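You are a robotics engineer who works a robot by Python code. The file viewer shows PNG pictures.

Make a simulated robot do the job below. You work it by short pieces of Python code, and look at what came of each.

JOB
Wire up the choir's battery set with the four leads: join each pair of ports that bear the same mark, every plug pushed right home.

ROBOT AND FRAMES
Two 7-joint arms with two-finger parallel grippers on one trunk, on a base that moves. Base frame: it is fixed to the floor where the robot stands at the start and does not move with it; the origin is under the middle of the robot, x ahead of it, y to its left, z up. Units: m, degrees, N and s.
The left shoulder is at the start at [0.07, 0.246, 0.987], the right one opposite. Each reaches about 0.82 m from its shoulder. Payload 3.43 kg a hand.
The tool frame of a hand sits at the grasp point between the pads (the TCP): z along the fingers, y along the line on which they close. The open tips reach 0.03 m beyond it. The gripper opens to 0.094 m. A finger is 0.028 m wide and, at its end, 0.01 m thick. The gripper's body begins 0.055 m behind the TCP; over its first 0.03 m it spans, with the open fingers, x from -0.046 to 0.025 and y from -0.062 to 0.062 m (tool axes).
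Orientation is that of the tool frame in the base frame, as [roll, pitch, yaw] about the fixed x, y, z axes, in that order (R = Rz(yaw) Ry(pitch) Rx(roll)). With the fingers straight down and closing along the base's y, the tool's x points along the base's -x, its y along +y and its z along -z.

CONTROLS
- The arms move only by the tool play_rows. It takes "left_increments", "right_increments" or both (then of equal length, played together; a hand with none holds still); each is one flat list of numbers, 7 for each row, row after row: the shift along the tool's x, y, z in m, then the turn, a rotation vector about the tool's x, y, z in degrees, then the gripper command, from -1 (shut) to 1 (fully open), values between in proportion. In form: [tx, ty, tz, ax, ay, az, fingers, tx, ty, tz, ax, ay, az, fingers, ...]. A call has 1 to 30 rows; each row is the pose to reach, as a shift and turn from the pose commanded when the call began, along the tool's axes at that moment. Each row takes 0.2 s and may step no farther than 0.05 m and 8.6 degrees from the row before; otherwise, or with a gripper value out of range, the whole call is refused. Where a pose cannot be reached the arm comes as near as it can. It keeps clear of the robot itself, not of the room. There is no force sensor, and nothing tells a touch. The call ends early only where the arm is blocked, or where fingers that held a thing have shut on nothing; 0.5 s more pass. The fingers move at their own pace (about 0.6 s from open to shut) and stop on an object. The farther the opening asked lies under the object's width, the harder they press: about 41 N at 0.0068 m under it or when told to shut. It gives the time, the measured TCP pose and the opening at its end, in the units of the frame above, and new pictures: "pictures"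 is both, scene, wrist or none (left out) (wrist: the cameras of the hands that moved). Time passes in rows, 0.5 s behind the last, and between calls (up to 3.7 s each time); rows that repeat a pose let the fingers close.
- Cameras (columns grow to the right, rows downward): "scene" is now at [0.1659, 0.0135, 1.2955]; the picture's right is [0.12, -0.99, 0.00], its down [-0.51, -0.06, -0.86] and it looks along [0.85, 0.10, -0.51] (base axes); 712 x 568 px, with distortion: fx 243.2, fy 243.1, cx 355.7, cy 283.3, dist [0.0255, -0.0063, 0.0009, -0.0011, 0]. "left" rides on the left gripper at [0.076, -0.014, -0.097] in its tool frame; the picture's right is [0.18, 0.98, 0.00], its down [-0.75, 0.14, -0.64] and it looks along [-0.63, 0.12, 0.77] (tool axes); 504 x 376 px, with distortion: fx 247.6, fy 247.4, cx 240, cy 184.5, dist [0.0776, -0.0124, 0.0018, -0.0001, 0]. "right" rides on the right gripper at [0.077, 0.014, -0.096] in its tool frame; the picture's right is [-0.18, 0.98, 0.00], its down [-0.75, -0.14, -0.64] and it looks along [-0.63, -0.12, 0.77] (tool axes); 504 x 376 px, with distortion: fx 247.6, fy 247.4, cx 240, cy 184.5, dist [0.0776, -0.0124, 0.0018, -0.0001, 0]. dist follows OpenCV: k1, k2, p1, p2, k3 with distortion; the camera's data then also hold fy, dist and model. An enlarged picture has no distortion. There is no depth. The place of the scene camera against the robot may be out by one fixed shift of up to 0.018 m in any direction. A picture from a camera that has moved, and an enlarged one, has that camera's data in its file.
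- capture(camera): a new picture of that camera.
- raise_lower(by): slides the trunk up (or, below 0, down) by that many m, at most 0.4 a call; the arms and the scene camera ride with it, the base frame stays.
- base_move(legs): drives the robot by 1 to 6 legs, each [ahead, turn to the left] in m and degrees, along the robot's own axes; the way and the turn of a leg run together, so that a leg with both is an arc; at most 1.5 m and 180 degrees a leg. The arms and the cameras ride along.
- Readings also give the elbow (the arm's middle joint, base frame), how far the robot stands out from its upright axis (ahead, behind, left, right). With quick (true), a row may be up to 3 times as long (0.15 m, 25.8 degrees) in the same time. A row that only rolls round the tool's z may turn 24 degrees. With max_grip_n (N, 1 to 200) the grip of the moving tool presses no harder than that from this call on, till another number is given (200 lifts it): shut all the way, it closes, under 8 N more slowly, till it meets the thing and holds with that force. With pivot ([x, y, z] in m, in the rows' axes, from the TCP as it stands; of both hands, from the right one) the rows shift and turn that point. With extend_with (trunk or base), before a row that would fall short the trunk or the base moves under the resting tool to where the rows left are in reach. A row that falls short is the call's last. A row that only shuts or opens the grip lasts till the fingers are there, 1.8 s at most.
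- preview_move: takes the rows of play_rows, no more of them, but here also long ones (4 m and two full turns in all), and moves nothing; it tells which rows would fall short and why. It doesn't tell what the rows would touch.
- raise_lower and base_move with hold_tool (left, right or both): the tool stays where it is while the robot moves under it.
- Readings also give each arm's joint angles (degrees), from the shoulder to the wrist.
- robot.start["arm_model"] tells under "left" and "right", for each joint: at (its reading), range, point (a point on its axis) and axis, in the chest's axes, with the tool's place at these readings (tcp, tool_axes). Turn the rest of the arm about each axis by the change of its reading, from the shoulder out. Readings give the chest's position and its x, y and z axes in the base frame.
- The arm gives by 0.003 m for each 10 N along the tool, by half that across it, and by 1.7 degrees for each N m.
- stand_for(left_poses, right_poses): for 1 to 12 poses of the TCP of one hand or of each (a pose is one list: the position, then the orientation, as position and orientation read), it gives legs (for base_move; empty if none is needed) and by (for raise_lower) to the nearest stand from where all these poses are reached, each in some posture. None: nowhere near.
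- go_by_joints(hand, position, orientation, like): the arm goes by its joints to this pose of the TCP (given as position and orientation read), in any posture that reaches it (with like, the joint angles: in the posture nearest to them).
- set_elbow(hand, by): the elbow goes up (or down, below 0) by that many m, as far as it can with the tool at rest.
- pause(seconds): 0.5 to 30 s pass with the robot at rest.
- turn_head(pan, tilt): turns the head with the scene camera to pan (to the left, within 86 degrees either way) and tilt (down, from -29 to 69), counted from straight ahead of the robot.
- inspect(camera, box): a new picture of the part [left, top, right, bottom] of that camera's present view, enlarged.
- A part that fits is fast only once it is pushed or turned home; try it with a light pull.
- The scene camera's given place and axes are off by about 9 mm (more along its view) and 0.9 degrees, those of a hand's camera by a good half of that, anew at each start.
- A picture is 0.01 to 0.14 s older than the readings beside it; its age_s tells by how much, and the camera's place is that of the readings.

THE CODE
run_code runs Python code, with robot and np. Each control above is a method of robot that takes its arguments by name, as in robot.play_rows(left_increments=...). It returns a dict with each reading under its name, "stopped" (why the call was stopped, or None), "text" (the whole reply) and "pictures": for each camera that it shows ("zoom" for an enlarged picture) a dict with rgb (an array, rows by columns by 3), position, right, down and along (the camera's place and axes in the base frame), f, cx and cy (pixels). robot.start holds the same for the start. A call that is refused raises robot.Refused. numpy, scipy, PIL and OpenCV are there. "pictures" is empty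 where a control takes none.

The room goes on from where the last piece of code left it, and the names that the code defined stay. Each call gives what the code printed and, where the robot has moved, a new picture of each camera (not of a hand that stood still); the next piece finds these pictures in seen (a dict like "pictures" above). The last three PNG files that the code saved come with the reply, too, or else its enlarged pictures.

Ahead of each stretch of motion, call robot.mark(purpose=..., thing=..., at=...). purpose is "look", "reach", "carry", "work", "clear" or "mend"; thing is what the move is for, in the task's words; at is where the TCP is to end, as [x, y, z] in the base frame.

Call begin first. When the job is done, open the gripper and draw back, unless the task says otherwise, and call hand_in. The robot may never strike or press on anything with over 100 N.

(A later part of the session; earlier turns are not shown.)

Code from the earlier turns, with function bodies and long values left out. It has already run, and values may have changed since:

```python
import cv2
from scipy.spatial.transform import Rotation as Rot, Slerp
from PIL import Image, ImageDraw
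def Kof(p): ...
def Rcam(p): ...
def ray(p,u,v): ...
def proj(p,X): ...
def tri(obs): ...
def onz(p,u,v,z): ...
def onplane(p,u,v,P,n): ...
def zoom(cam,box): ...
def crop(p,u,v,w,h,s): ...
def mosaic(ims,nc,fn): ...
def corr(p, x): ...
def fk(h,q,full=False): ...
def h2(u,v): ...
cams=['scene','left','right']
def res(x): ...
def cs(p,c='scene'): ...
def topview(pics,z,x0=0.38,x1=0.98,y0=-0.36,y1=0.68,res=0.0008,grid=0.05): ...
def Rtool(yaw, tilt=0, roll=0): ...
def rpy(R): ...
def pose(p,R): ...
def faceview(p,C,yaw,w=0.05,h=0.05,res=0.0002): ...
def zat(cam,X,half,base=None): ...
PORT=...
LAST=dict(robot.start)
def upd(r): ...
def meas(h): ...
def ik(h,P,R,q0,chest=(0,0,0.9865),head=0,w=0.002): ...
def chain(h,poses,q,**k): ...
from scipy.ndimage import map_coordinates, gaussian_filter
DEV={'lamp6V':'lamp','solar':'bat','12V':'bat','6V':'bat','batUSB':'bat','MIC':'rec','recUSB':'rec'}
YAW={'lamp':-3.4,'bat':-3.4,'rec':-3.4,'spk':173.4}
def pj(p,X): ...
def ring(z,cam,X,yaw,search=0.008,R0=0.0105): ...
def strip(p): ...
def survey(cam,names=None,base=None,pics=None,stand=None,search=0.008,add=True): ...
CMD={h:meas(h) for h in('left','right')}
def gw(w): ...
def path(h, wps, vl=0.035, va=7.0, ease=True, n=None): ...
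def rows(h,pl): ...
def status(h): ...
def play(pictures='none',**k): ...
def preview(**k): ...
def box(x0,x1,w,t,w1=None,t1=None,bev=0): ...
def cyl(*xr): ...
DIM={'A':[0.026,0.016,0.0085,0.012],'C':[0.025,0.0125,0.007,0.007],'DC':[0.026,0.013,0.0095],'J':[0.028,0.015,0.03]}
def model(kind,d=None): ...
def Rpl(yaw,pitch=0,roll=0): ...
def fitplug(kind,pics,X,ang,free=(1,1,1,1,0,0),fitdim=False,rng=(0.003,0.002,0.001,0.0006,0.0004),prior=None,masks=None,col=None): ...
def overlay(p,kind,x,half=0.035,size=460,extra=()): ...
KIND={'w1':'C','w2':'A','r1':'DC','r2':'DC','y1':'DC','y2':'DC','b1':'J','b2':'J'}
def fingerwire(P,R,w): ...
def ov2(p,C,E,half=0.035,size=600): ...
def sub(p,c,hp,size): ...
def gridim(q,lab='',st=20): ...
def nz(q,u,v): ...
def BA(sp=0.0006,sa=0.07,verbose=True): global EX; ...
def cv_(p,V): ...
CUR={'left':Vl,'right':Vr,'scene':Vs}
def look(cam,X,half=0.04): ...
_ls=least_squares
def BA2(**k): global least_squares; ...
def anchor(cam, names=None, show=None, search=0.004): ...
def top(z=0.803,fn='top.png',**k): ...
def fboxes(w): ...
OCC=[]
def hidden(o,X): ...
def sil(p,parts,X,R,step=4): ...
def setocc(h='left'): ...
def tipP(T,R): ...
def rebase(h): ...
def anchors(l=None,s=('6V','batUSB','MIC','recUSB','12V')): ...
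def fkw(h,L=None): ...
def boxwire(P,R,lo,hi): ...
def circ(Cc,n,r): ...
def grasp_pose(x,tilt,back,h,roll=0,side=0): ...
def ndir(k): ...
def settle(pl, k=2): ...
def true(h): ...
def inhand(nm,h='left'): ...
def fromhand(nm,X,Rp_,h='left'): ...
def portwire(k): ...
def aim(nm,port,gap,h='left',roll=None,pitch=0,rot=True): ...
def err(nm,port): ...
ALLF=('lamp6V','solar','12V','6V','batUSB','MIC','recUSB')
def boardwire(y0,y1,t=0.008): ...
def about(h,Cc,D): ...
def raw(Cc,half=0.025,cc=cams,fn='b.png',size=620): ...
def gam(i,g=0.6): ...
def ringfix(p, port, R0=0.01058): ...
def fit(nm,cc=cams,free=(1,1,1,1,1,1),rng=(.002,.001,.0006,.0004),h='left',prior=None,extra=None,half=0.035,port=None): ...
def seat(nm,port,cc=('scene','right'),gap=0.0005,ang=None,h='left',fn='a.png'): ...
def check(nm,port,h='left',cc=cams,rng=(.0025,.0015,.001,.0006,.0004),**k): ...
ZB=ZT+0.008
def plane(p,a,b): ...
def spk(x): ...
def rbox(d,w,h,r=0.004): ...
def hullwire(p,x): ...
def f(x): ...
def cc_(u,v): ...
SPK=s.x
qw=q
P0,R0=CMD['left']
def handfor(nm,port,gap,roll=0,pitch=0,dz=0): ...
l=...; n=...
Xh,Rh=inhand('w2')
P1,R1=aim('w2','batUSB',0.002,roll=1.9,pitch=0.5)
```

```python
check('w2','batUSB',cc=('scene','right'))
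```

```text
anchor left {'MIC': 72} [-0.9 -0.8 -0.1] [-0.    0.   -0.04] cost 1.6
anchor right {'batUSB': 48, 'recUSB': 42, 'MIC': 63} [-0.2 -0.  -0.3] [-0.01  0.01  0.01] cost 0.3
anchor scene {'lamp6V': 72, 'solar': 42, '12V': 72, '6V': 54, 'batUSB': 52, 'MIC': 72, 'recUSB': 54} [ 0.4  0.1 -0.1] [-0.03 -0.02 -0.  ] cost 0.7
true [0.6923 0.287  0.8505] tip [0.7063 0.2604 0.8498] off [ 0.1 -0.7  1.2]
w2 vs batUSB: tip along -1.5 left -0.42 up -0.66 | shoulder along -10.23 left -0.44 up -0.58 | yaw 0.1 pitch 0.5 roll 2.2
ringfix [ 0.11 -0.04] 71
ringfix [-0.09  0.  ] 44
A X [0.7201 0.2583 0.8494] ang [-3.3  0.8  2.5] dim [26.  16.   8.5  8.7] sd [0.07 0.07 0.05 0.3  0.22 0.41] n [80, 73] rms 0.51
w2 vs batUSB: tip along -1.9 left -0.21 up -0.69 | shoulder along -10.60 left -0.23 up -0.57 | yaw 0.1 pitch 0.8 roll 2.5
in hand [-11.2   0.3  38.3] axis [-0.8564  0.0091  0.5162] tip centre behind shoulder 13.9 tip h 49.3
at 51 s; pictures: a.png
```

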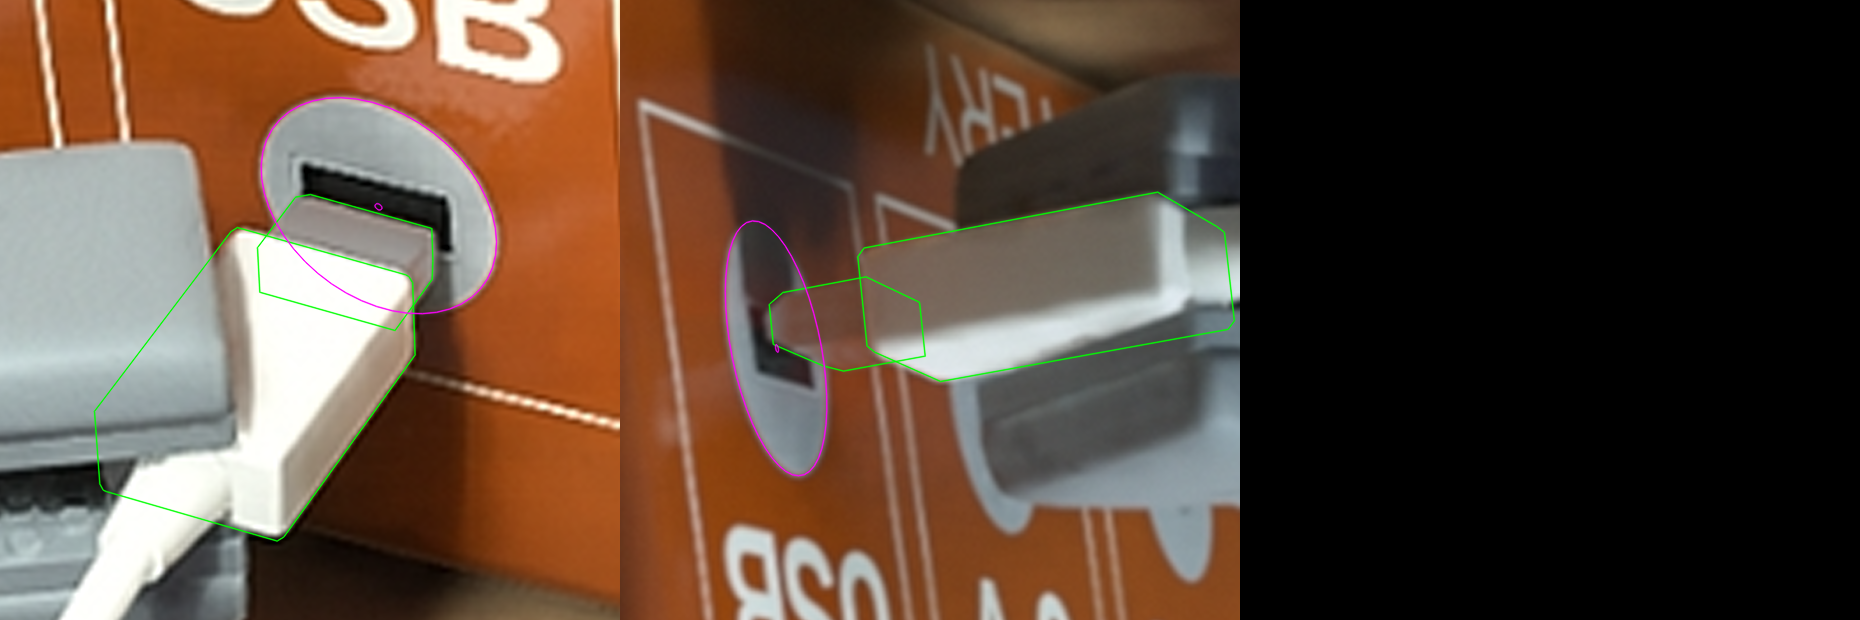

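```python
P0,R0=CMD['left'];P0=P0+[0,0,0.0006]+l*0.0002;HOME=P0+n*0.0106
robot.mark(purpose='work',thing='push the large USB plug into the battery',at=HOME.tolist())
r=play(left=[(P0+n*a-l*b,R0,-1) for a,b in((0.0006,0),(0.0025,0),(0.005,0),(0.008,0.0007),(0.011,0.0014),(0.014,0.0019),(0.0165,0.0022),(0.018,0.0023),(0.0185,0.0023))])
```

```text
left at [0.7035 0.2875 0.8501] off mm [-7.1  3.   0.2] deg [ 0.18 -0.1  -0.52] w 0.0074 q [109.4, 65.6, 42.0, 85.9, 50.3, -63.5, -19.0] elb [0.3259, 0.4992, 1.0111] chest [0.1148, 0.0012, 0.9863] t 52.8
["left joints allow a turn about the tool's z of: [160.0, -200.0]"]
at 53 s; pictures: scene, left
```

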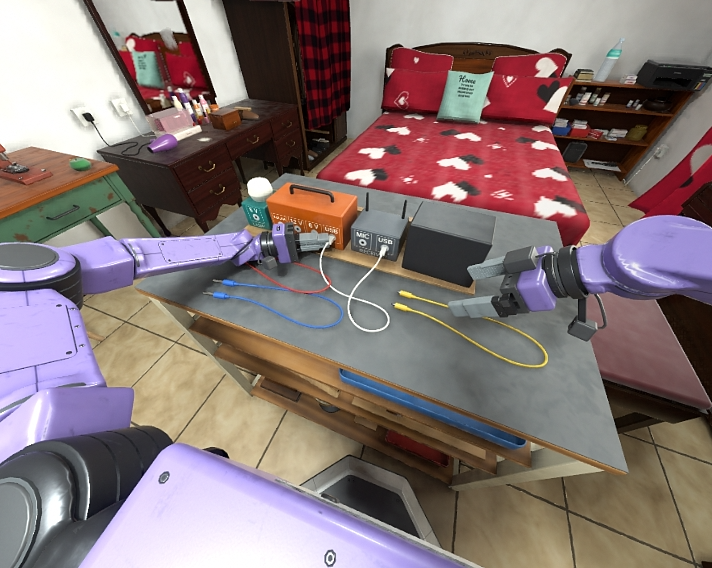

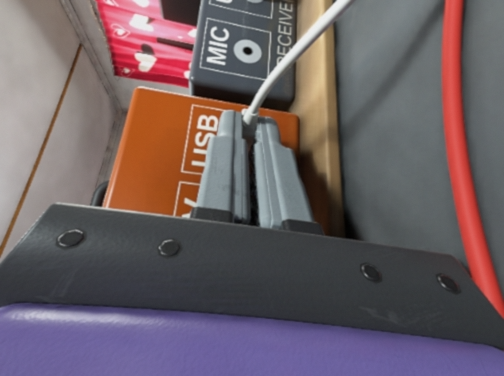

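```python
check('w2','batUSB',cc=('scene','right'))
```

```text
anchor left {'MIC': 72} [-1.2 -0.9 -0.3] [ 0.01  0.01 -0.06] cost 2.8
anchor right {'batUSB': 37, 'recUSB': 42, 'MIC': 64} [ 0.4 -0.5  0. ] [ 0.   -0.01 -0.01] cost 1.5
anchor scene {'lamp6V': 72, '12V': 72, '6V': 36, 'batUSB': 38, 'MIC': 72, 'recUSB': 53} [0.1 0.1 0.1] [-0.02 -0.02 -0.01] cost 1.6
true [0.7037 0.2875 0.8509] tip [0.7172 0.2607 0.8503] off [-6.9  3.   1. ]
w2 vs batUSB: tip along 9.3 left 0.11 up -0.13 | shoulder along 0.57 left 0.24 up -0.07 | yaw -0.9 pitch 0.4 roll 2.0
ringfix [ 0.19 -0.08] 50
ringfix [ 1.02 -0.28] 51
A X [0.7305 0.258  0.85  ] ang [-3.7  0.2  2.8] dim [26.  16.   8.5  8.7] sd [0.08 0.09 0.06 0.39 0.28 0.45] n [66, 60] rms 0.64
w2 vs batUSB: tip along 8.5 left 0.06 up 0.05 | shoulder along -0.24 left 0.10 up 0.08 | yaw -0.3 pitch 0.2 roll 2.8
in hand [-10.7   0.2  38.4] axis [-0.8623  0.0015  0.5064] tip centre behind shoulder 13.4 tip h 49.8
at 53 s; pictures: a.png
```

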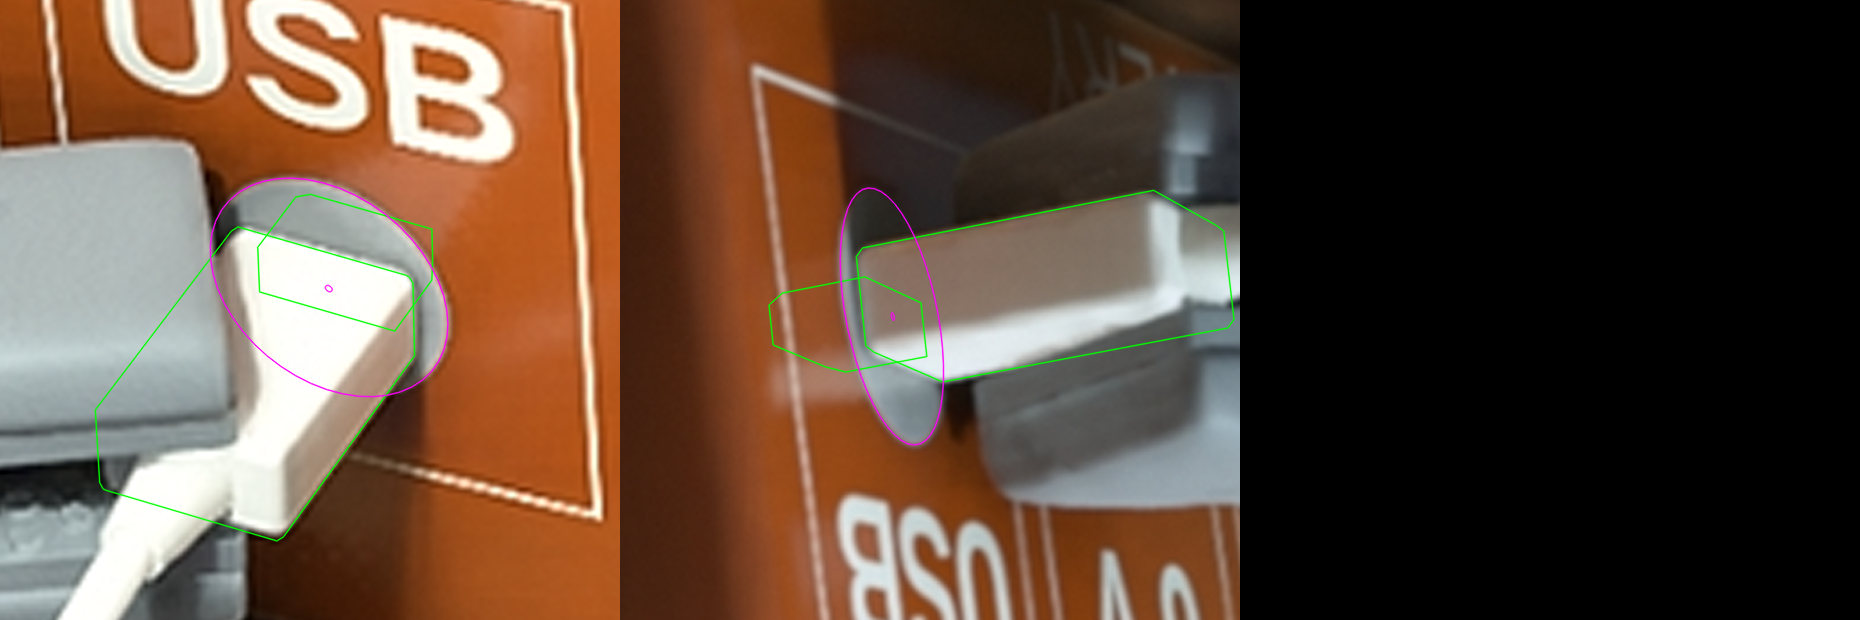

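```python
R0=CMD['left'][1]
robot.mark(purpose='work',thing='try the large USB plug with a light pull',at=HOME.tolist())
r=play(left=[(HOME+n*a-l*b,R0,-1) for a,b in((0.004,0.0012),(0.0005,0.0002),(-0.0012,0))])
robot.mark(purpose='clear',thing='large plug of the white USB lead',at=(HOME-R0[:,2]*0.035+[0,0,0.025]).tolist())
P0=HOME-n*0.0012
r=play(left=[(P0,R0,gw(0.022)),(P0-R0[:,2]*0.008+[0,0,0.002],R0,gw(0.022)),(P0-R0[:,2]*0.02+[0,0,0.005],R0,gw(0.022)),(P0-R0[:,2]*0.035+[0,0,0.025],R0,gw(0.022))])
def sq(h,c,phi,half,gap,off=0.0,z=0.915,t=20,lam=25):
    # phi: outward normal of the left hand's face; the right hand takes the opposite one
    u=np.array([np.cos(np.radians(phi)),np.sin(np.radians(phi)),0]);tg=np.array([-u[1],u[0],0]);s=1 if h=='left' else -1
    R=Rtool(phi+(180 if s>0 else 0),t,s*lam);T=np.array([c[0],c[1],z])+s*u*(half+0.011+gap)+tg*off
    return tipP(T,R),R
HA,HB=0.0545,0.0837;C0=SPK[:2];CS=np.array([0.714,-0.048]);CF=np.array([0.769,-0.028])
seq=[('pre',C0,83.5,HB,0.012,0.01),('in',C0,83.5,HB,-0.004,0.01),('out',CS,80,HB,-0.004,0.01),('t1',CS,42,HB,-0.004,0.01),('rel',CS,45,HB,0.03,0),('sw',CS,90,HB,0.03,0),('sw',CS,132,HB,0.02,0),('in2',CS,132,HA,-0.004,0),('t',CS,87,HA,-0.004,0),('t2',CS,42,HA,-0.004,0),('in3',CS,132,HB,-0.004,0.015),('fin',CF,86.6,HB,-0.004,0.015)]
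for h in('left','right'):
    print(h);chain(h,[(s[0],*sq(h,*s[1:])) for s in seq],LAST[h+'_joint angles'],chest=(0.119,0,0.986))
preview(**{h:[(*sq(h,C0,83.5,HB,0.03,0.01,1.0),0)]+[(*sq(h,*s[1:]),0) for s in seq[:10]+seq[4:7]+seq[10:]] for h in('left','right')})
```

```text
left at [0.7032 0.2871 0.8502] off mm [ 1.6 -0.2  0.3] deg [ 0.26 -0.05  0.08] w 0.0074 q [110.5, 67.0, 41.6, 87.7, 49.6, -61.9, -19.9] elb [0.3229, 0.506, 1.0128] chest [0.1189, 0.0002, 0.9861] t 53.9
["left joints allow a turn about the tool's z of: [160.0, -200.0]"]
left at [0.686  0.3188 0.8773] off mm [0.6 0.5 1.7] deg [0.31 0.08 0.18] w 0.0215 q [117.9, 73.5, 38.7, 89.6, 42.6, -63.9, -12.2] elb [0.2888, 0.5188, 1.0141] chest [0.1187, 0.0002, 0.9861] t 55.5
["left joints allow a turn about the tool's z of: [160.0, -190.0]"]
left
pre [134.  23.  43.  82. -23. -53. -55.] err 0.0 elbow [0.4002 0.3416 1.1621]
in [134.  21.  44.  82. -23. -52. -54.] err 0.0 elbow [0.4026 0.3317 1.1643]
out [138.  22.  44.  89. -24. -49. -53.] err 0.0 elbow [0.3903 0.3357 1.1763]
t1 [111.   9.  64.  41.  -5. -92. -91.] err 0.0 elbow [0.4644 0.2672 1.0777]
rel [ 106.    3.   65.   24.   -2. -100.  -90.] err 0.0 elbow [0.4712 0.2367 1.0564]
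sw [145.  23.  37.  96. -27. -44. -45.] err 0.0 elbow [0.3656 0.3405 1.1973]
sw [170. -10.  30. 109. -15. -38.   8.] err 0.0 elbow [0.2633 0.1798 1.2596]
in2 [162. -15.  30.  97. -13. -42.   9.] err 0.0 elbow [0.2971 0.1556 1.2407]
t [141.  15.  42.  90. -25. -45. -43.] err 0.0 elbow [0.3868 0.3019 1.1922]
t2 [112.   9.  65.  47.  -7. -87. -88.] err 0.0 elbow [0.462  0.2673 1.0847]
in3 [170. -16.  30. 105.  -7. -39.   4.] err 0.0 elbow [0.2622 0.1502 1.251 ]
fin [137.  17.  39.  82. -18. -49. -54.] err 0.0 elbow [0.3977 0.315  1.1769]
right
pre [151.  17.  23.  95. -10. -40. -57.] err 0.0 elbow [ 0.349  -0.322   1.2171]
in [150.  15.  24.  94. -10. -40. -55.] err 0.0 elbow [ 0.3531 -0.311   1.2176]
out [160.  17.  20. 107. -11. -34. -53.] err 0.0 elbow [ 0.31   -0.3198  1.2404]
t1 [170.  -2.  26. 114. -26. -39.  15.] err 0.0 elbow [ 0.2653 -0.2218  1.2659]
rel [170.  11.  27. 121. -41. -42.  21.] err 0.0 elbow [ 0.2648 -0.2892  1.2638]
sw [143.  42.  40.  99. -37. -54. -45.] err 0.0 elbow [ 0.3459 -0.4245  1.1545]
sw [112.  22.  64.  45.  -7. -94. -92.] err 0.0 elbow [ 0.4522 -0.3317  1.0761]
in2 [117.  27.  63.  62. -12. -84. -87.] err 0.0 elbow [ 0.4374 -0.352   1.0949]
t [145.  30.  39.  99. -35. -47. -38.] err 0.0 elbow [ 0.3581 -0.3733  1.186 ]
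t2 [165.  -5.  25. 107. -23. -40.  14.] err 0.0 elbow [ 0.2882 -0.2093  1.2572]
in3 [114.  29.  67.  59. -14. -89. -88.] err 0.0 elbow [ 0.4373 -0.3632  1.0829]
fin [136.  31.  45.  90. -37. -53. -38.] err 0.0 elbow [ 0.3847 -0.3759  1.1582]
16 every row is in reach
at 55 s; pictures: scene, left
```

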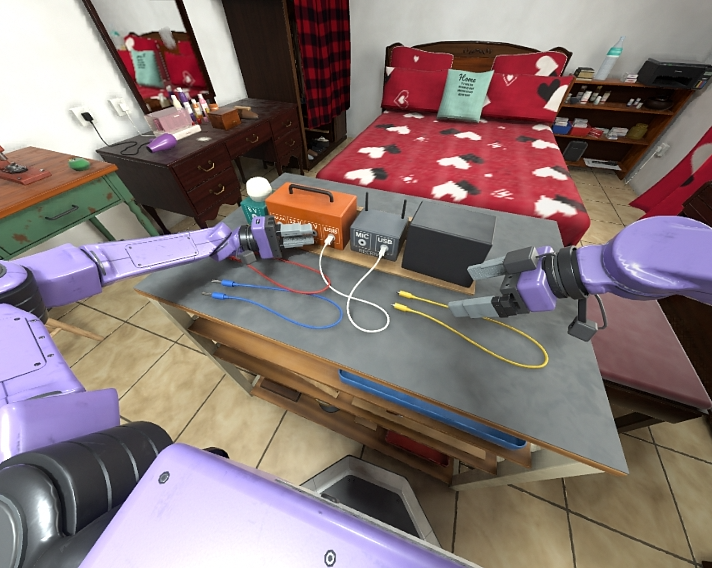

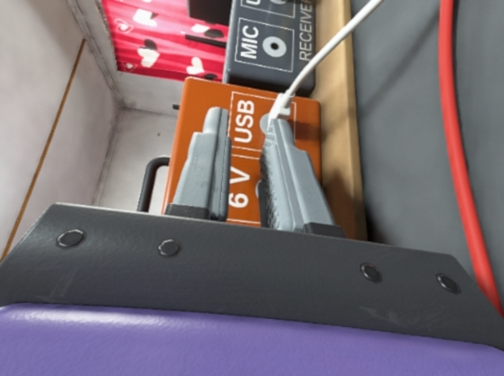

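```python
anchors(s=ALLF);_=seat('w2','batUSB',fn='b.png');print('right off',true('right')[0]-CMD['right'][0])
PLq,RLq=sq('left',C0,83.5,HB,0.010,0.01);PRq,RRq=sq('right',C0,83.5,HB,0.010,0.01);g6=gw(0.06)
sl=Slerp([0,1],Rot.from_matrix([CMD['left'][1],RLq]));sr=Slerp([0,1],Rot.from_matrix([CMD['right'][1],RRq]))
pL=path('left',[([0.665,0.27,0.93],sl(0.25).as_matrix()),([0.69,0.13,0.97],sl(0.85).as_matrix(),g6),(PLq+[-0.012,0.004,0.018],RLq),(PLq,RLq)],vl=0.03)
pR=path('right',[([0.63,-0.155,0.945],sr(0.5).as_matrix(),g6),(PRq+[-0.02,-0.006,0],RRq),(PRq,RRq)],n=len(pL))
robot.mark(purpose='reach',thing='the black box whose ports face the back wall',at=PRq.tolist())
r=play(left=settle(pL,1),right=settle(pR,1))
```

```text
anchor left {'MIC': 72} [ 0.  -0.1  0.5] [-0.02 -0.01 -0.  ] cost 0.3
anchor right {'12V': 58, 'recUSB': 42, 'MIC': 63} [-0.8  0.7  0.6] [ 0.05 -0.01  0.07] cost 2.4
anchor scene {'lamp6V': 40, '6V': 46, 'batUSB': 46, 'MIC': 72, 'recUSB': 53} [-0.1  0.   0.3] [-0.01 -0.02  0.02] cost 0.9
true [0.6849 0.319  0.8763] tip [0.6988 0.2925 0.8757] off [-0.5  0.7  0.7]
ringfix [ 0.39 -0.36] 60
ringfix [ 1.03 -0.24] 54
A X [0.7309 0.2581 0.8499] ang [-2.   0.6  2.7] dim [26.  16.   8.5  8.7] sd [0.08 0.09 0.05 0.31 0.18 0.26] n [96, 83] rms 0.54
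w2 vs batUSB: tip along 8.9 left 0.39 up -0.15 | shoulder along 0.22 left 0.18 up -0.05 | yaw 1.4 pitch 0.6 roll 2.7
right off [-0.0001  0.0003 -0.0009]
left at [0.7468 0.0909 0.9405] off mm [-0.1  0.7 -0. ] deg [ 0.13 -0.14  0.08] w 0.0605 q [133.8, 24.1, 44.5, 82.6, -25.6, -53.2, -53.4] elb [0.4044, 0.3437, 1.1626] chest [0.1184, 0.0001, 0.9861] t 60.5
right at [ 0.7203 -0.138   0.9395] off mm [-0.6  0.2 -1. ] deg [ 0.25 -0.09 -0.08] w 0.06 q [150.3, 17.5, 24.1, 94.6, -11.3, -39.9, -55.8] elb [0.3491, -0.3245, 1.2151] chest [0.1184, 0.0001, 0.9861] t 60.5
["left joints allow a turn about the tool's z of: [140.0, -270.0]", "right joints allow a turn about the tool's z of: [230.0, -150.0]"]
at 61 s; pictures: scene, right, left, b.png
```

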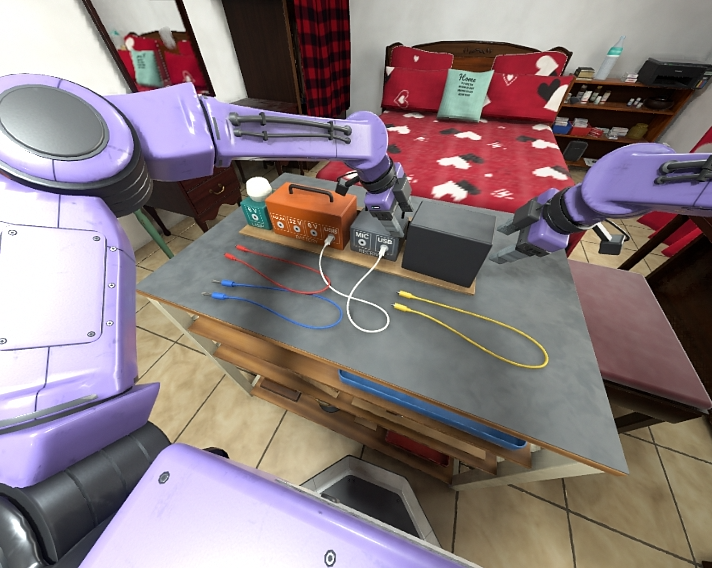

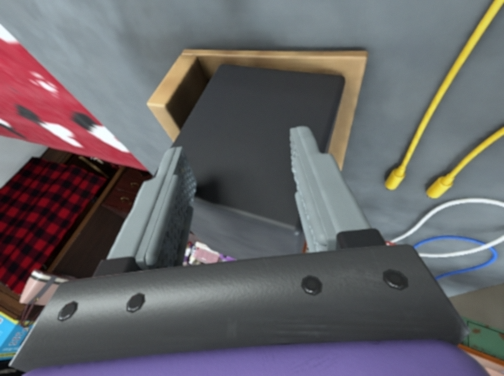

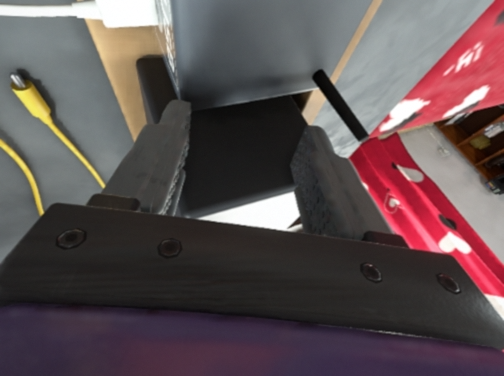

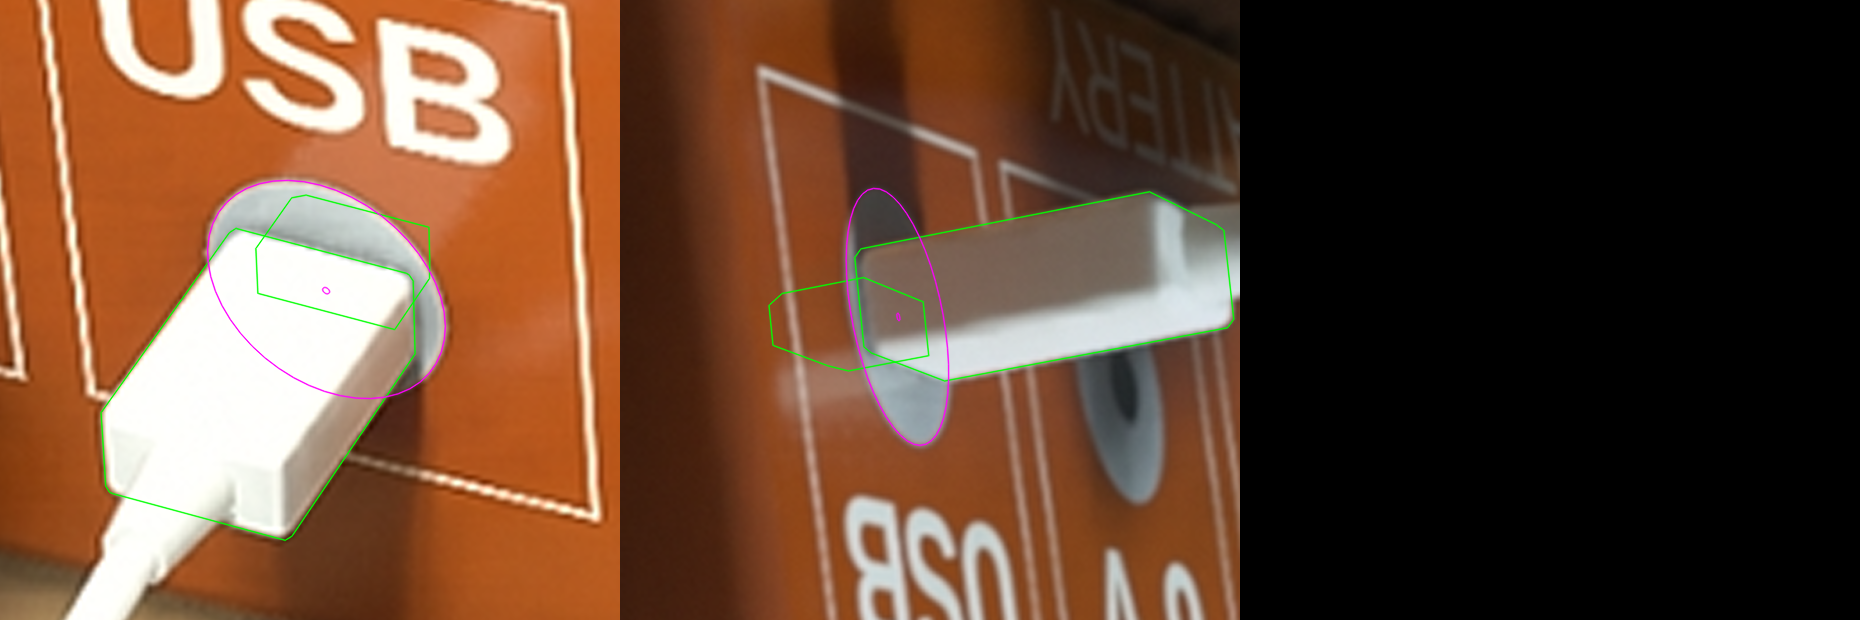

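```python
anchors(s=ALLF);print('right off',true('right')[0]-CMD['right'][0])
Cc=np.array([0.755,-0.025,0.90]);p=look('scene',Cc,0.18);W=fingerwire(*true('left'),0.06)+fingerwire(*true('right'),0.06)
ims=[ov2(p,Cc,[hullwire(p,SPK)]+W,0.15,752)[0]]
for c in('left','right'):
    p=cs(zoom(c,[0,0,504,376]),c);im=cv2.resize(p['rgb'],None,fx=2,fy=2,interpolation=cv2.INTER_CUBIC);cv2.polylines(im,[np.round((pj(p,hullwire(p,SPK))*2+.5)*16).astype(np.int32)],True,(255,0,255),1,cv2.LINE_AA,4);ims.append(gam(Image.fromarray(im),.7).rotate(180))
mosaic(ims,2,'a.png')
```

```text
anchor left {} [0. 0. 0.] [0. 0. 0.] cost 0.0
anchor right {} [0. 0. 0.] [0. 0. 0.] cost 0.0
anchor scene {'lamp6V': 72, 'solar': 72, '12V': 72, '6V': 72, 'batUSB': 46, 'MIC': 72, 'recUSB': 53} [0.2 0.3 0.1] [-0.02 -0.02 -0.  ] cost 2.1
true [0.7467 0.0907 0.9398] tip [0.7574 0.0793 0.9142] off [-0.2  0.4 -0.8]
right off [0.0013 0.0017 0.0004]
at 61 s; pictures: none, as the robot has not moved
```

View /workdir/runs/start0/a.png

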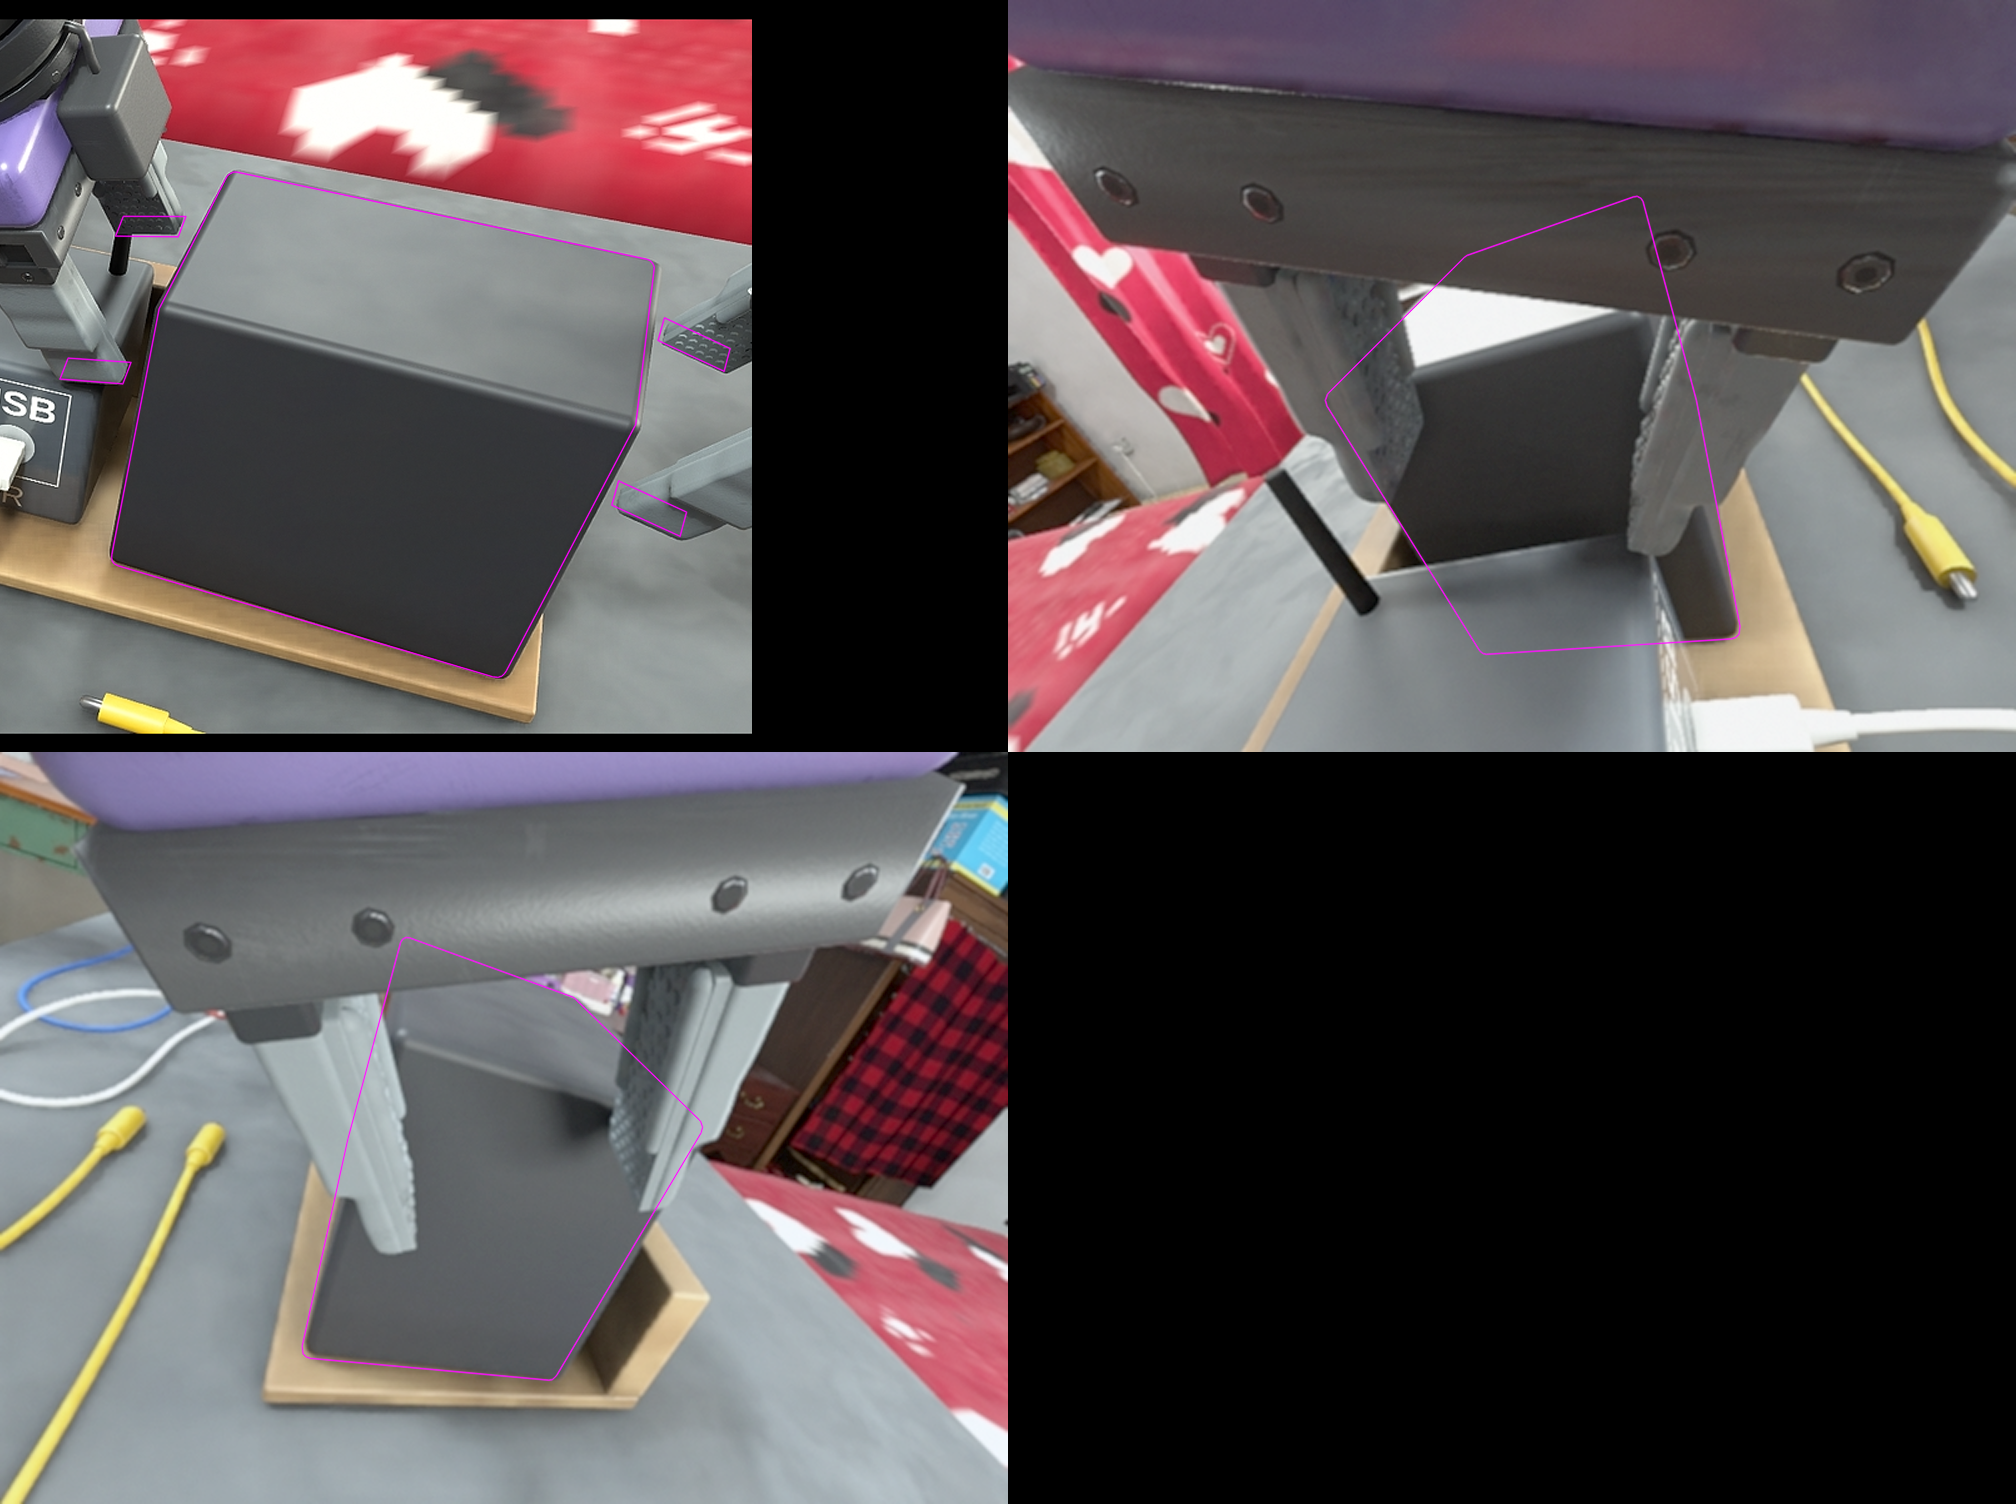

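```python
WX=onz(qw,372,546,ZB);nb=np.array([np.cos(np.radians(-3.4)),np.sin(np.radians(-3.4)),0]);print(WX,'spin centre to wall',(WX[:2]-CS)@nb[:2],'final',(WX[:2]-CF)@nb[:2])
def both(keys):
    # keys: (n rows, centre, phi, half, gap, off); rows interpolate these from the key before
    o={'left':[],'right':[]}
    for a,b in zip(keys[:-1],keys[1:]):
        for t in np.linspace(0,1,b[0]+1)[1:]:
            v=[np.array(x)*(1-t)+np.array(y)*t for x,y in zip(a[1:],b[1:])]
            for h in o: o[h].append((*sq(h,*v),g6))
    return o
robot.mark(purpose='work',thing='turn the black box so that its ports face forward',at=sq('right',CS,43,HB,-0.004,0.01)[0].tolist())
r=play(**both([(0,C0,83.5,HB,0.010,0.01),(2,C0,83.5,HB,0.0,0.01),(2,C0,83.5,HB,-0.004,0.01),(6,CS+[0.004,0.002],74,HB,-0.004,0.01),(6,CS,45,HB,-0.004,0.01),(1,CS,43,HB,-0.004,0.01)]))
def showbox(c,beta):
    x=np.r_[c,beta,SPK[3:]];Cc=np.array([c[0],c[1],0.88]);p=look('scene',Cc,0.2);ims=[ov2(p,Cc,[hullwire(p,x)],0.16,660)[0]]
    for c in('left','right'):
        p=cs(zoom(c,[0,0,504,376]),c);im=cv2.resize(p['rgb'],None,fx=1.3,fy=1.3,interpolation=cv2.INTER_CUBIC);cv2.polylines(im,[np.round((pj(p,hullwire(p,x))*1.3+.15)*16).astype(np.int32)],True,(255,0,255),1,cv2.LINE_AA,4);ims.append(gam(Image.fromarray(im),.7).rotate(180))
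    mosaic(ims,3,'a.png')
showbox(CS,43-90)
```

```text
[0.8346 0.0716 0.8085] spin centre to wall 0.11333479509815451 final 0.05961773203386661
left at [0.779  0.0444 0.9421] off mm [6.1 7.5 1.6] deg [ 0.63 -0.24  1.62] w 0.0602 q [111.3, 11.0, 64.2, 42.7, -6.9, -90.3, -88.5] elb [0.4623, 0.2733, 1.0807] chest [0.1185, 0.0, 0.9864] t 64.4
right at [ 0.6232 -0.104   0.9381] off mm [-2.  -3.2 -2.4] deg [-0.35  0.77 -1.43] w 0.0604 q [170.0, -2.8, 25.4, 114.2, -24.3, -39.0, 13.9] elb [0.263, -0.2231, 1.2675] chest [0.1185, 0.0, 0.9864] t 64.4
["left joints allow a turn about the tool's z of: [90.0, -280.0]", "right joints allow a turn about the tool's z of: [160.0, -230.0]"]
at 64 s; pictures: scene, right, left, a.png
```

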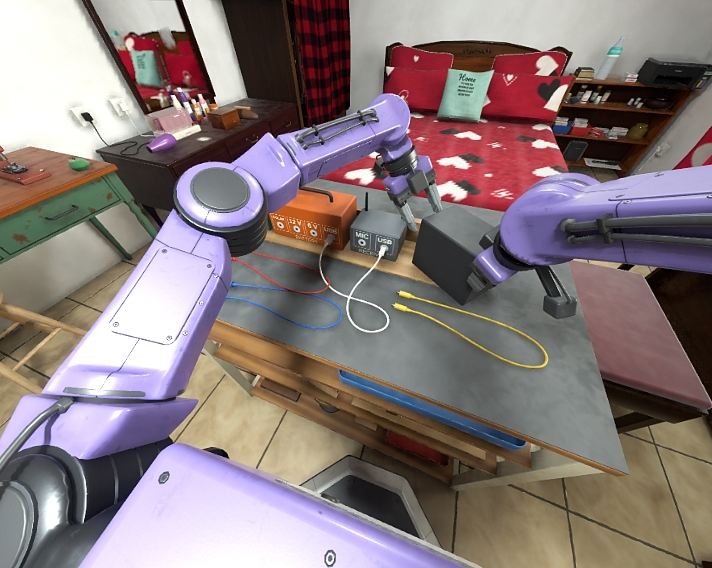

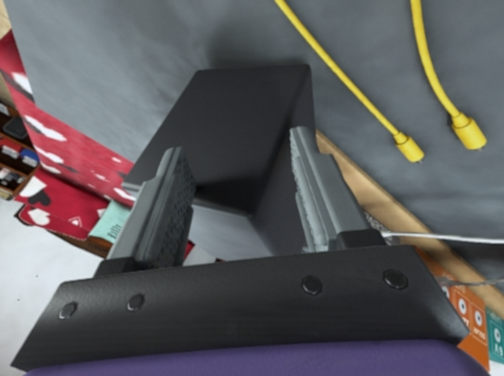

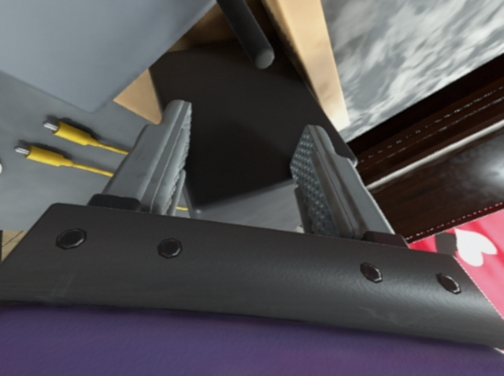

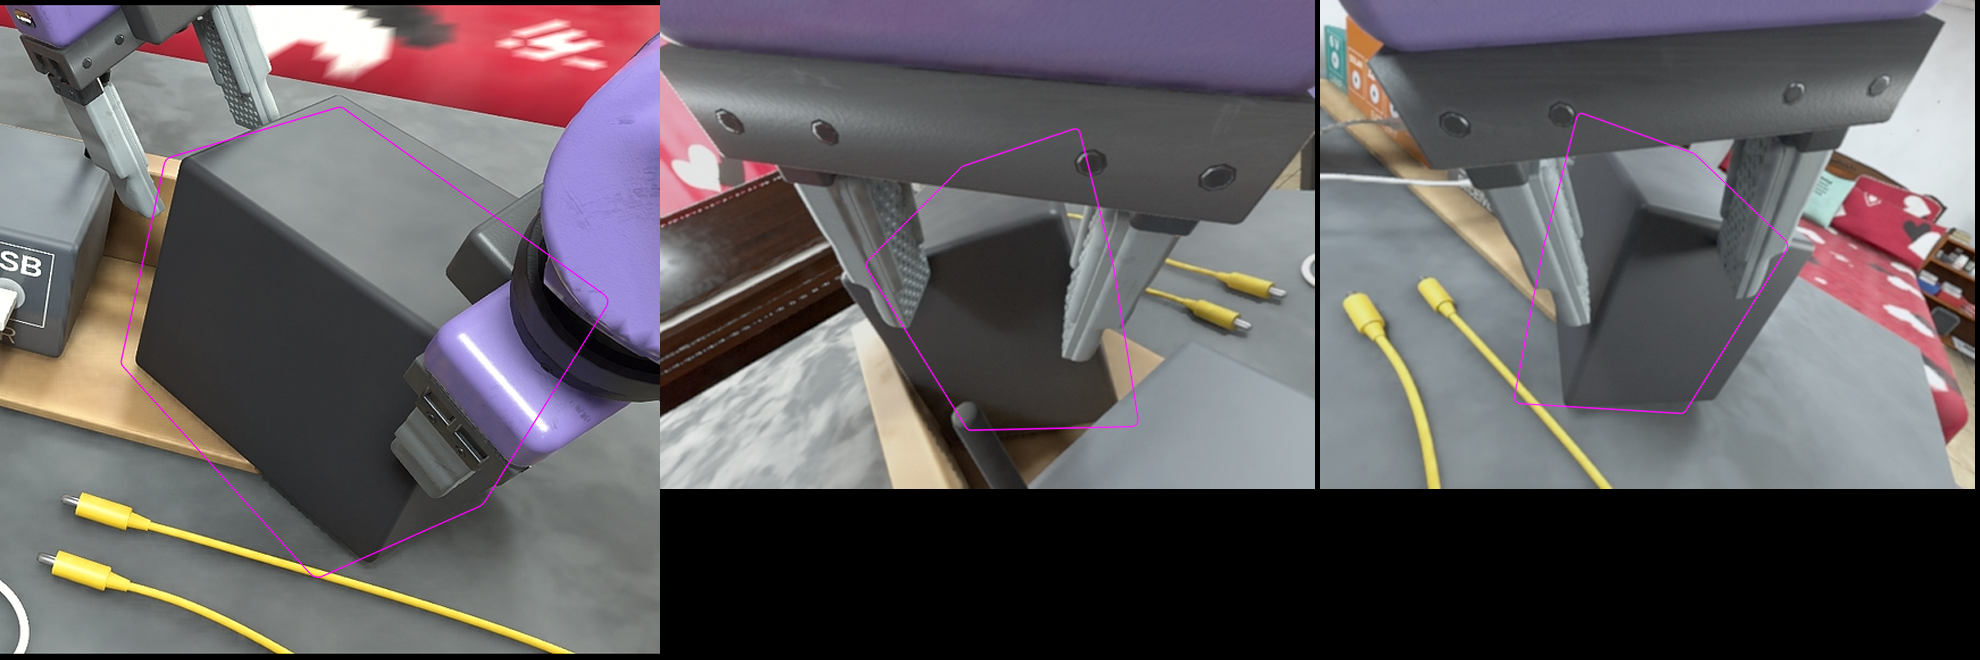

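```python
def fitbox(c,beta,cc=cams,rng=(.012,.008,.005,.003,.002,.001),dims=False,tilt=False):
    x=np.r_[c,beta,SPK[3:],0,0,0];pics=[look('scene',np.array([c[0],c[1],0.88]),0.19) if k=='scene' else cs(zoom(k,[0,0,504,376]),k) for k in cc]
    for h in('left','right'): CUR[h]=dict(cam=h,pose=strip(robot.capture(camera=h)['pictures'][h]),N=np.zeros(6))
    OCC[:]=[(*true(h),LAST[h+'_width']) for h in('left','right')]
    fr=np.array([1,1,1]+[dims]*3+[tilt]*3,bool);sc=np.array([.001,.001,.3,.001,.001,.001,.001,.3,.3])
    VX=lambda x:rbox(*x[3:6])@Rpl(x[2],x[7],x[8]).T+[x[0],x[1],ZB+x[6]]
    G=[gaussian_filter(np.sqrt(p['rgb'].astype(float)*255),(0.8,0.8,0)) for p in pics]
    for rg in rng:
        V=VX(x);M=[]
        for p,g in zip(pics,G):
            uv=pj(p,V);idx=cv2.convexHull(uv.astype(np.float32),returnPoints=False)[:,0];cen=uv[idx].mean(0);H,W=g.shape[:2];m=[]
            if ((V-p['position'])@p['along']).min()<0.01: M.append(m);continue
            for i,j in zip(idx,np.roll(idx,-1)):
                L=np.linalg.norm(V[j]-V[i])
                if L<0.02: continue
                e=uv[j]-uv[i];nn=np.array([e[1],-e[0]])/np.linalg.norm(e);nn*=np.sign(nn@(uv[i]-cen))
                for t in np.linspace(0,1,int(L/0.005)):
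                    X=V[i]*(1-t)+V[j]*t;q=pj(p,X)[0]
                    if not(3<q[0]<W-4 and 3<q[1]<H-4) or hidden(p['position'],X): continue
                    ppm=p['f']/((X-p['position'])@p['along']);rr=max(rg*ppm,2.5);tt=np.arange(-rr-2,rr+2.01,.5);Q=q+tt[:,None]*nn
                    v=np.stack([map_coordinates(g[...,k],[Q[:,1],Q[:,0]],order=1,mode='nearest') for k in range(3)],1);dv=np.linalg.norm(np.gradient(v,axis=0),axis=1)
                    a=(dv*np.exp(-.5*(tt/rr/1.2)**2))[4:-4].argmax()+4
                    if dv[a]<2.5: continue
                    w=dv[a-2:a+3];m.append((i,j,t,nn,q+nn*(w@tt[a-2:a+3])/w.sum(),ppm))
            M.append(m)
        def f(y):
            z=x.copy();z[fr]=y;V=VX(z);r=[(y-x[fr])/sc[fr]/30]
            for p,m in zip(pics,M):
                if m:
                    e=((pj(p,np.array([V[i]*(1-t)+V[j]*t for i,j,t,*_ in m]))-[a[4] for a in m])*[a[3] for a in m]).sum(1)/[a[5] for a in m]/max(0.0007,rg/4);r.append(np.sign(e)*np.sqrt(np.log1p(e*e)))
            return np.concatenate(r)
        s=_ls(f,x[fr],x_scale=sc[fr],max_nfev=20);x[fr]=s.x
    print('box',x,[len(m) for m in M],np.sqrt(np.mean(s.fun**2)));V=VX(x);ims=[]
    for k,p in zip(cc,pics):
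        s_=660/p['rgb'].shape[1];im=cv2.resize(p['rgb'],None,fx=s_,fy=s_,interpolation=cv2.INTER_CUBIC);cv2.polylines(im,[np.round(((cv2.convexHull(pj(p,V).astype(np.float32))[:,0]+.5)*s_-.5)*16).astype(np.int32)],True,(255,0,255),1,cv2.LINE_AA,4);ims.append(gam(Image.fromarray(im),.7).rotate(0 if k=='scene' else 180))
    mosaic(ims,3,'a.png');return x
bx=fitbox(CS+[0.011,-0.011],-43,tilt=True)
for h in('left','right'): print(h,np.round((true(h)[0]-CMD[h][0])*1000,1),np.degrees(Rot.from_matrix(true(h)[1]@CMD[h][1].T).as_rotvec()))
for h in('left','right'): print([np.round((e[0]*.5+e[3]*.5-[bx[0],bx[1],0])@Rpl(bx[2])*1000,1) for e in fingerwire(*true(h),0.06)])
```

```text
box [  0.7296  -0.0575 -40.1079   0.1083   0.1667   0.1355  -0.0004  -0.0731   0.1762] [96, 56, 71] 0.6837092589033873
left [6.9 6.6 1.2] [ 0.6077 -0.0874  1.7836]
right [-0.6 -2.2 -2.7] [-0.4344  0.7516 -1.3975]
[array([-50.7,  88.5, 905.7]), array([ 12.6,  82.6, 934.8])]
[array([ -6.4, -85.4, 931. ]), array([-69.3, -76.6, 901.6])]
at 64 s; pictures: a.png
```

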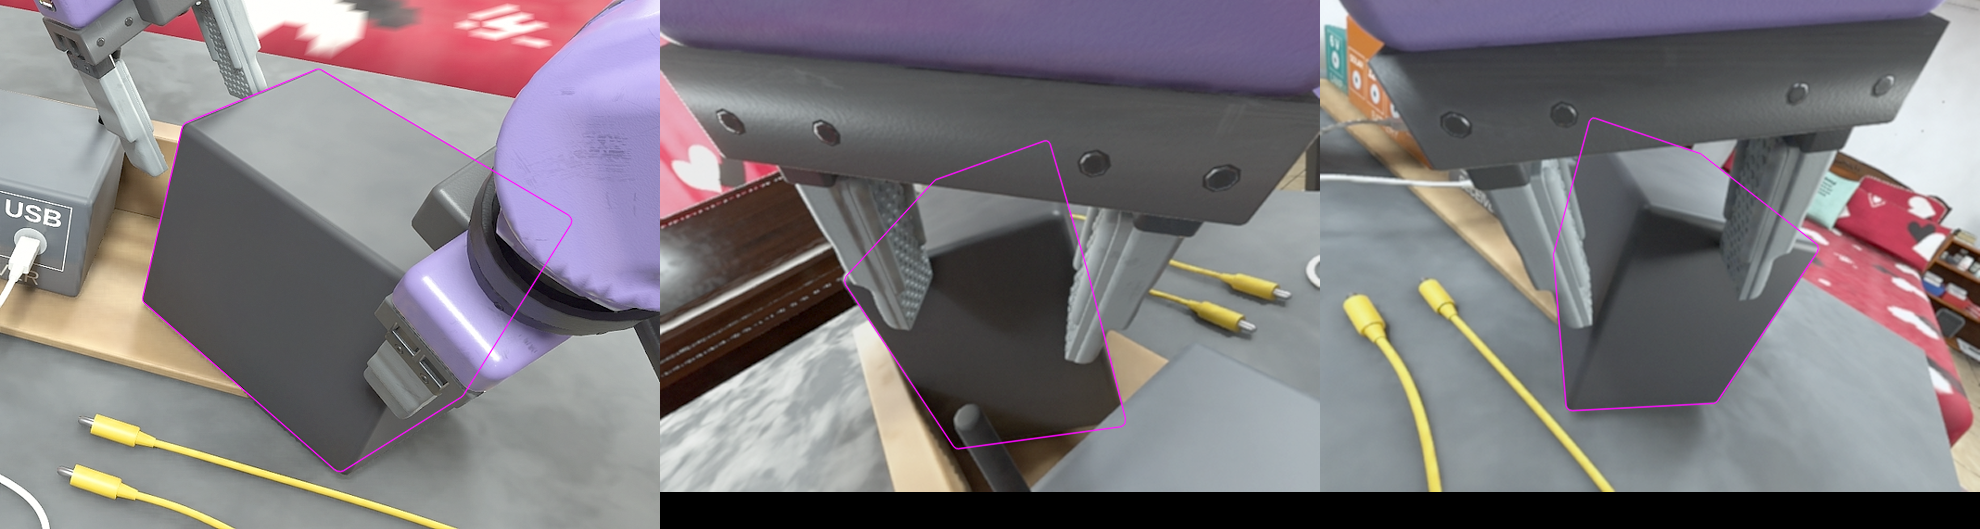

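```python
def handpts(P,R,w):
    o=[]
    for lo,hi in [((-.025,-.047,-.105),(.025,.047,-.055)),((-.046,-.015,-.09),(-.02,.015,-.045))]+[(a,b) for a,b in fboxes(w)[1:]]:
        o+=[[x,y,z] for x in np.linspace(lo[0],hi[0],3) for y in np.linspace(lo[1],hi[1],5) for z in np.linspace(lo[2],hi[2],6)]
    return np.array(o)@R.T+P
def clr(pl,x,w=0.06):
    o=[]
    for P,R,g in pl:
        q=abs((handpts(P,R,w)-[x[0],x[1],ZB+x[5]/2])@Rpl(x[2]))-x[3:6]/2;o.append((np.linalg.norm(np.maximum(q,0),axis=1)+np.minimum(q.max(1),0)).min())
    return np.round(np.array(o)*1000).astype(int)
def regrip(x,phi0,half1,offs,gaps=0.021):
    c=x[:2];u=np.array([np.cos(np.radians(phi0)),np.sin(np.radians(phi0)),0]);o={}
    for h,s in(('left',1),('right',-1)):
        P,R=CMD[h];r0=s*((P+R@[0,0,.03])[:2]-c)@u[:2];half0=HB if half1==HA else HA
        w=[(P+s*u*(half0+0.011+(0.008 if h=='left' else 0.016)-r0),R)]
        if half1==HA: w+=[sq(h,c,phi0+a,HB,g,f) for a,g,f in((15,gaps,0.01),(35,gaps,0),(55,gaps,0),(72,gaps-.008,offs[h]*.5))]
        else: w+=[sq(h,c,phi0+a,HB,g,f) for a,g,f in((18,0.004,0),(35,gaps,0),(55,gaps,0),(75,gaps,offs[h]*.5))]
        w+=[sq(h,c,phi0+90,half1,0.01,offs[h])];o[h]=path(h,w,n=16)
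    return o
o=regrip(bx,bx[2]+90,HA,dict(left=-0.018,right=0.018))
for h in o: print(h,clr(o[h],bx))
preview(**o)
```

```text
left [ 3  8  8 11 15 17 16 10  5  9 14 18 21 16 11  9]
right [15 15 13 10  4  7 18 13  7  9 12 17 21 15 11  9]
16 every row is in reach
at 64 s; pictures: scene
```

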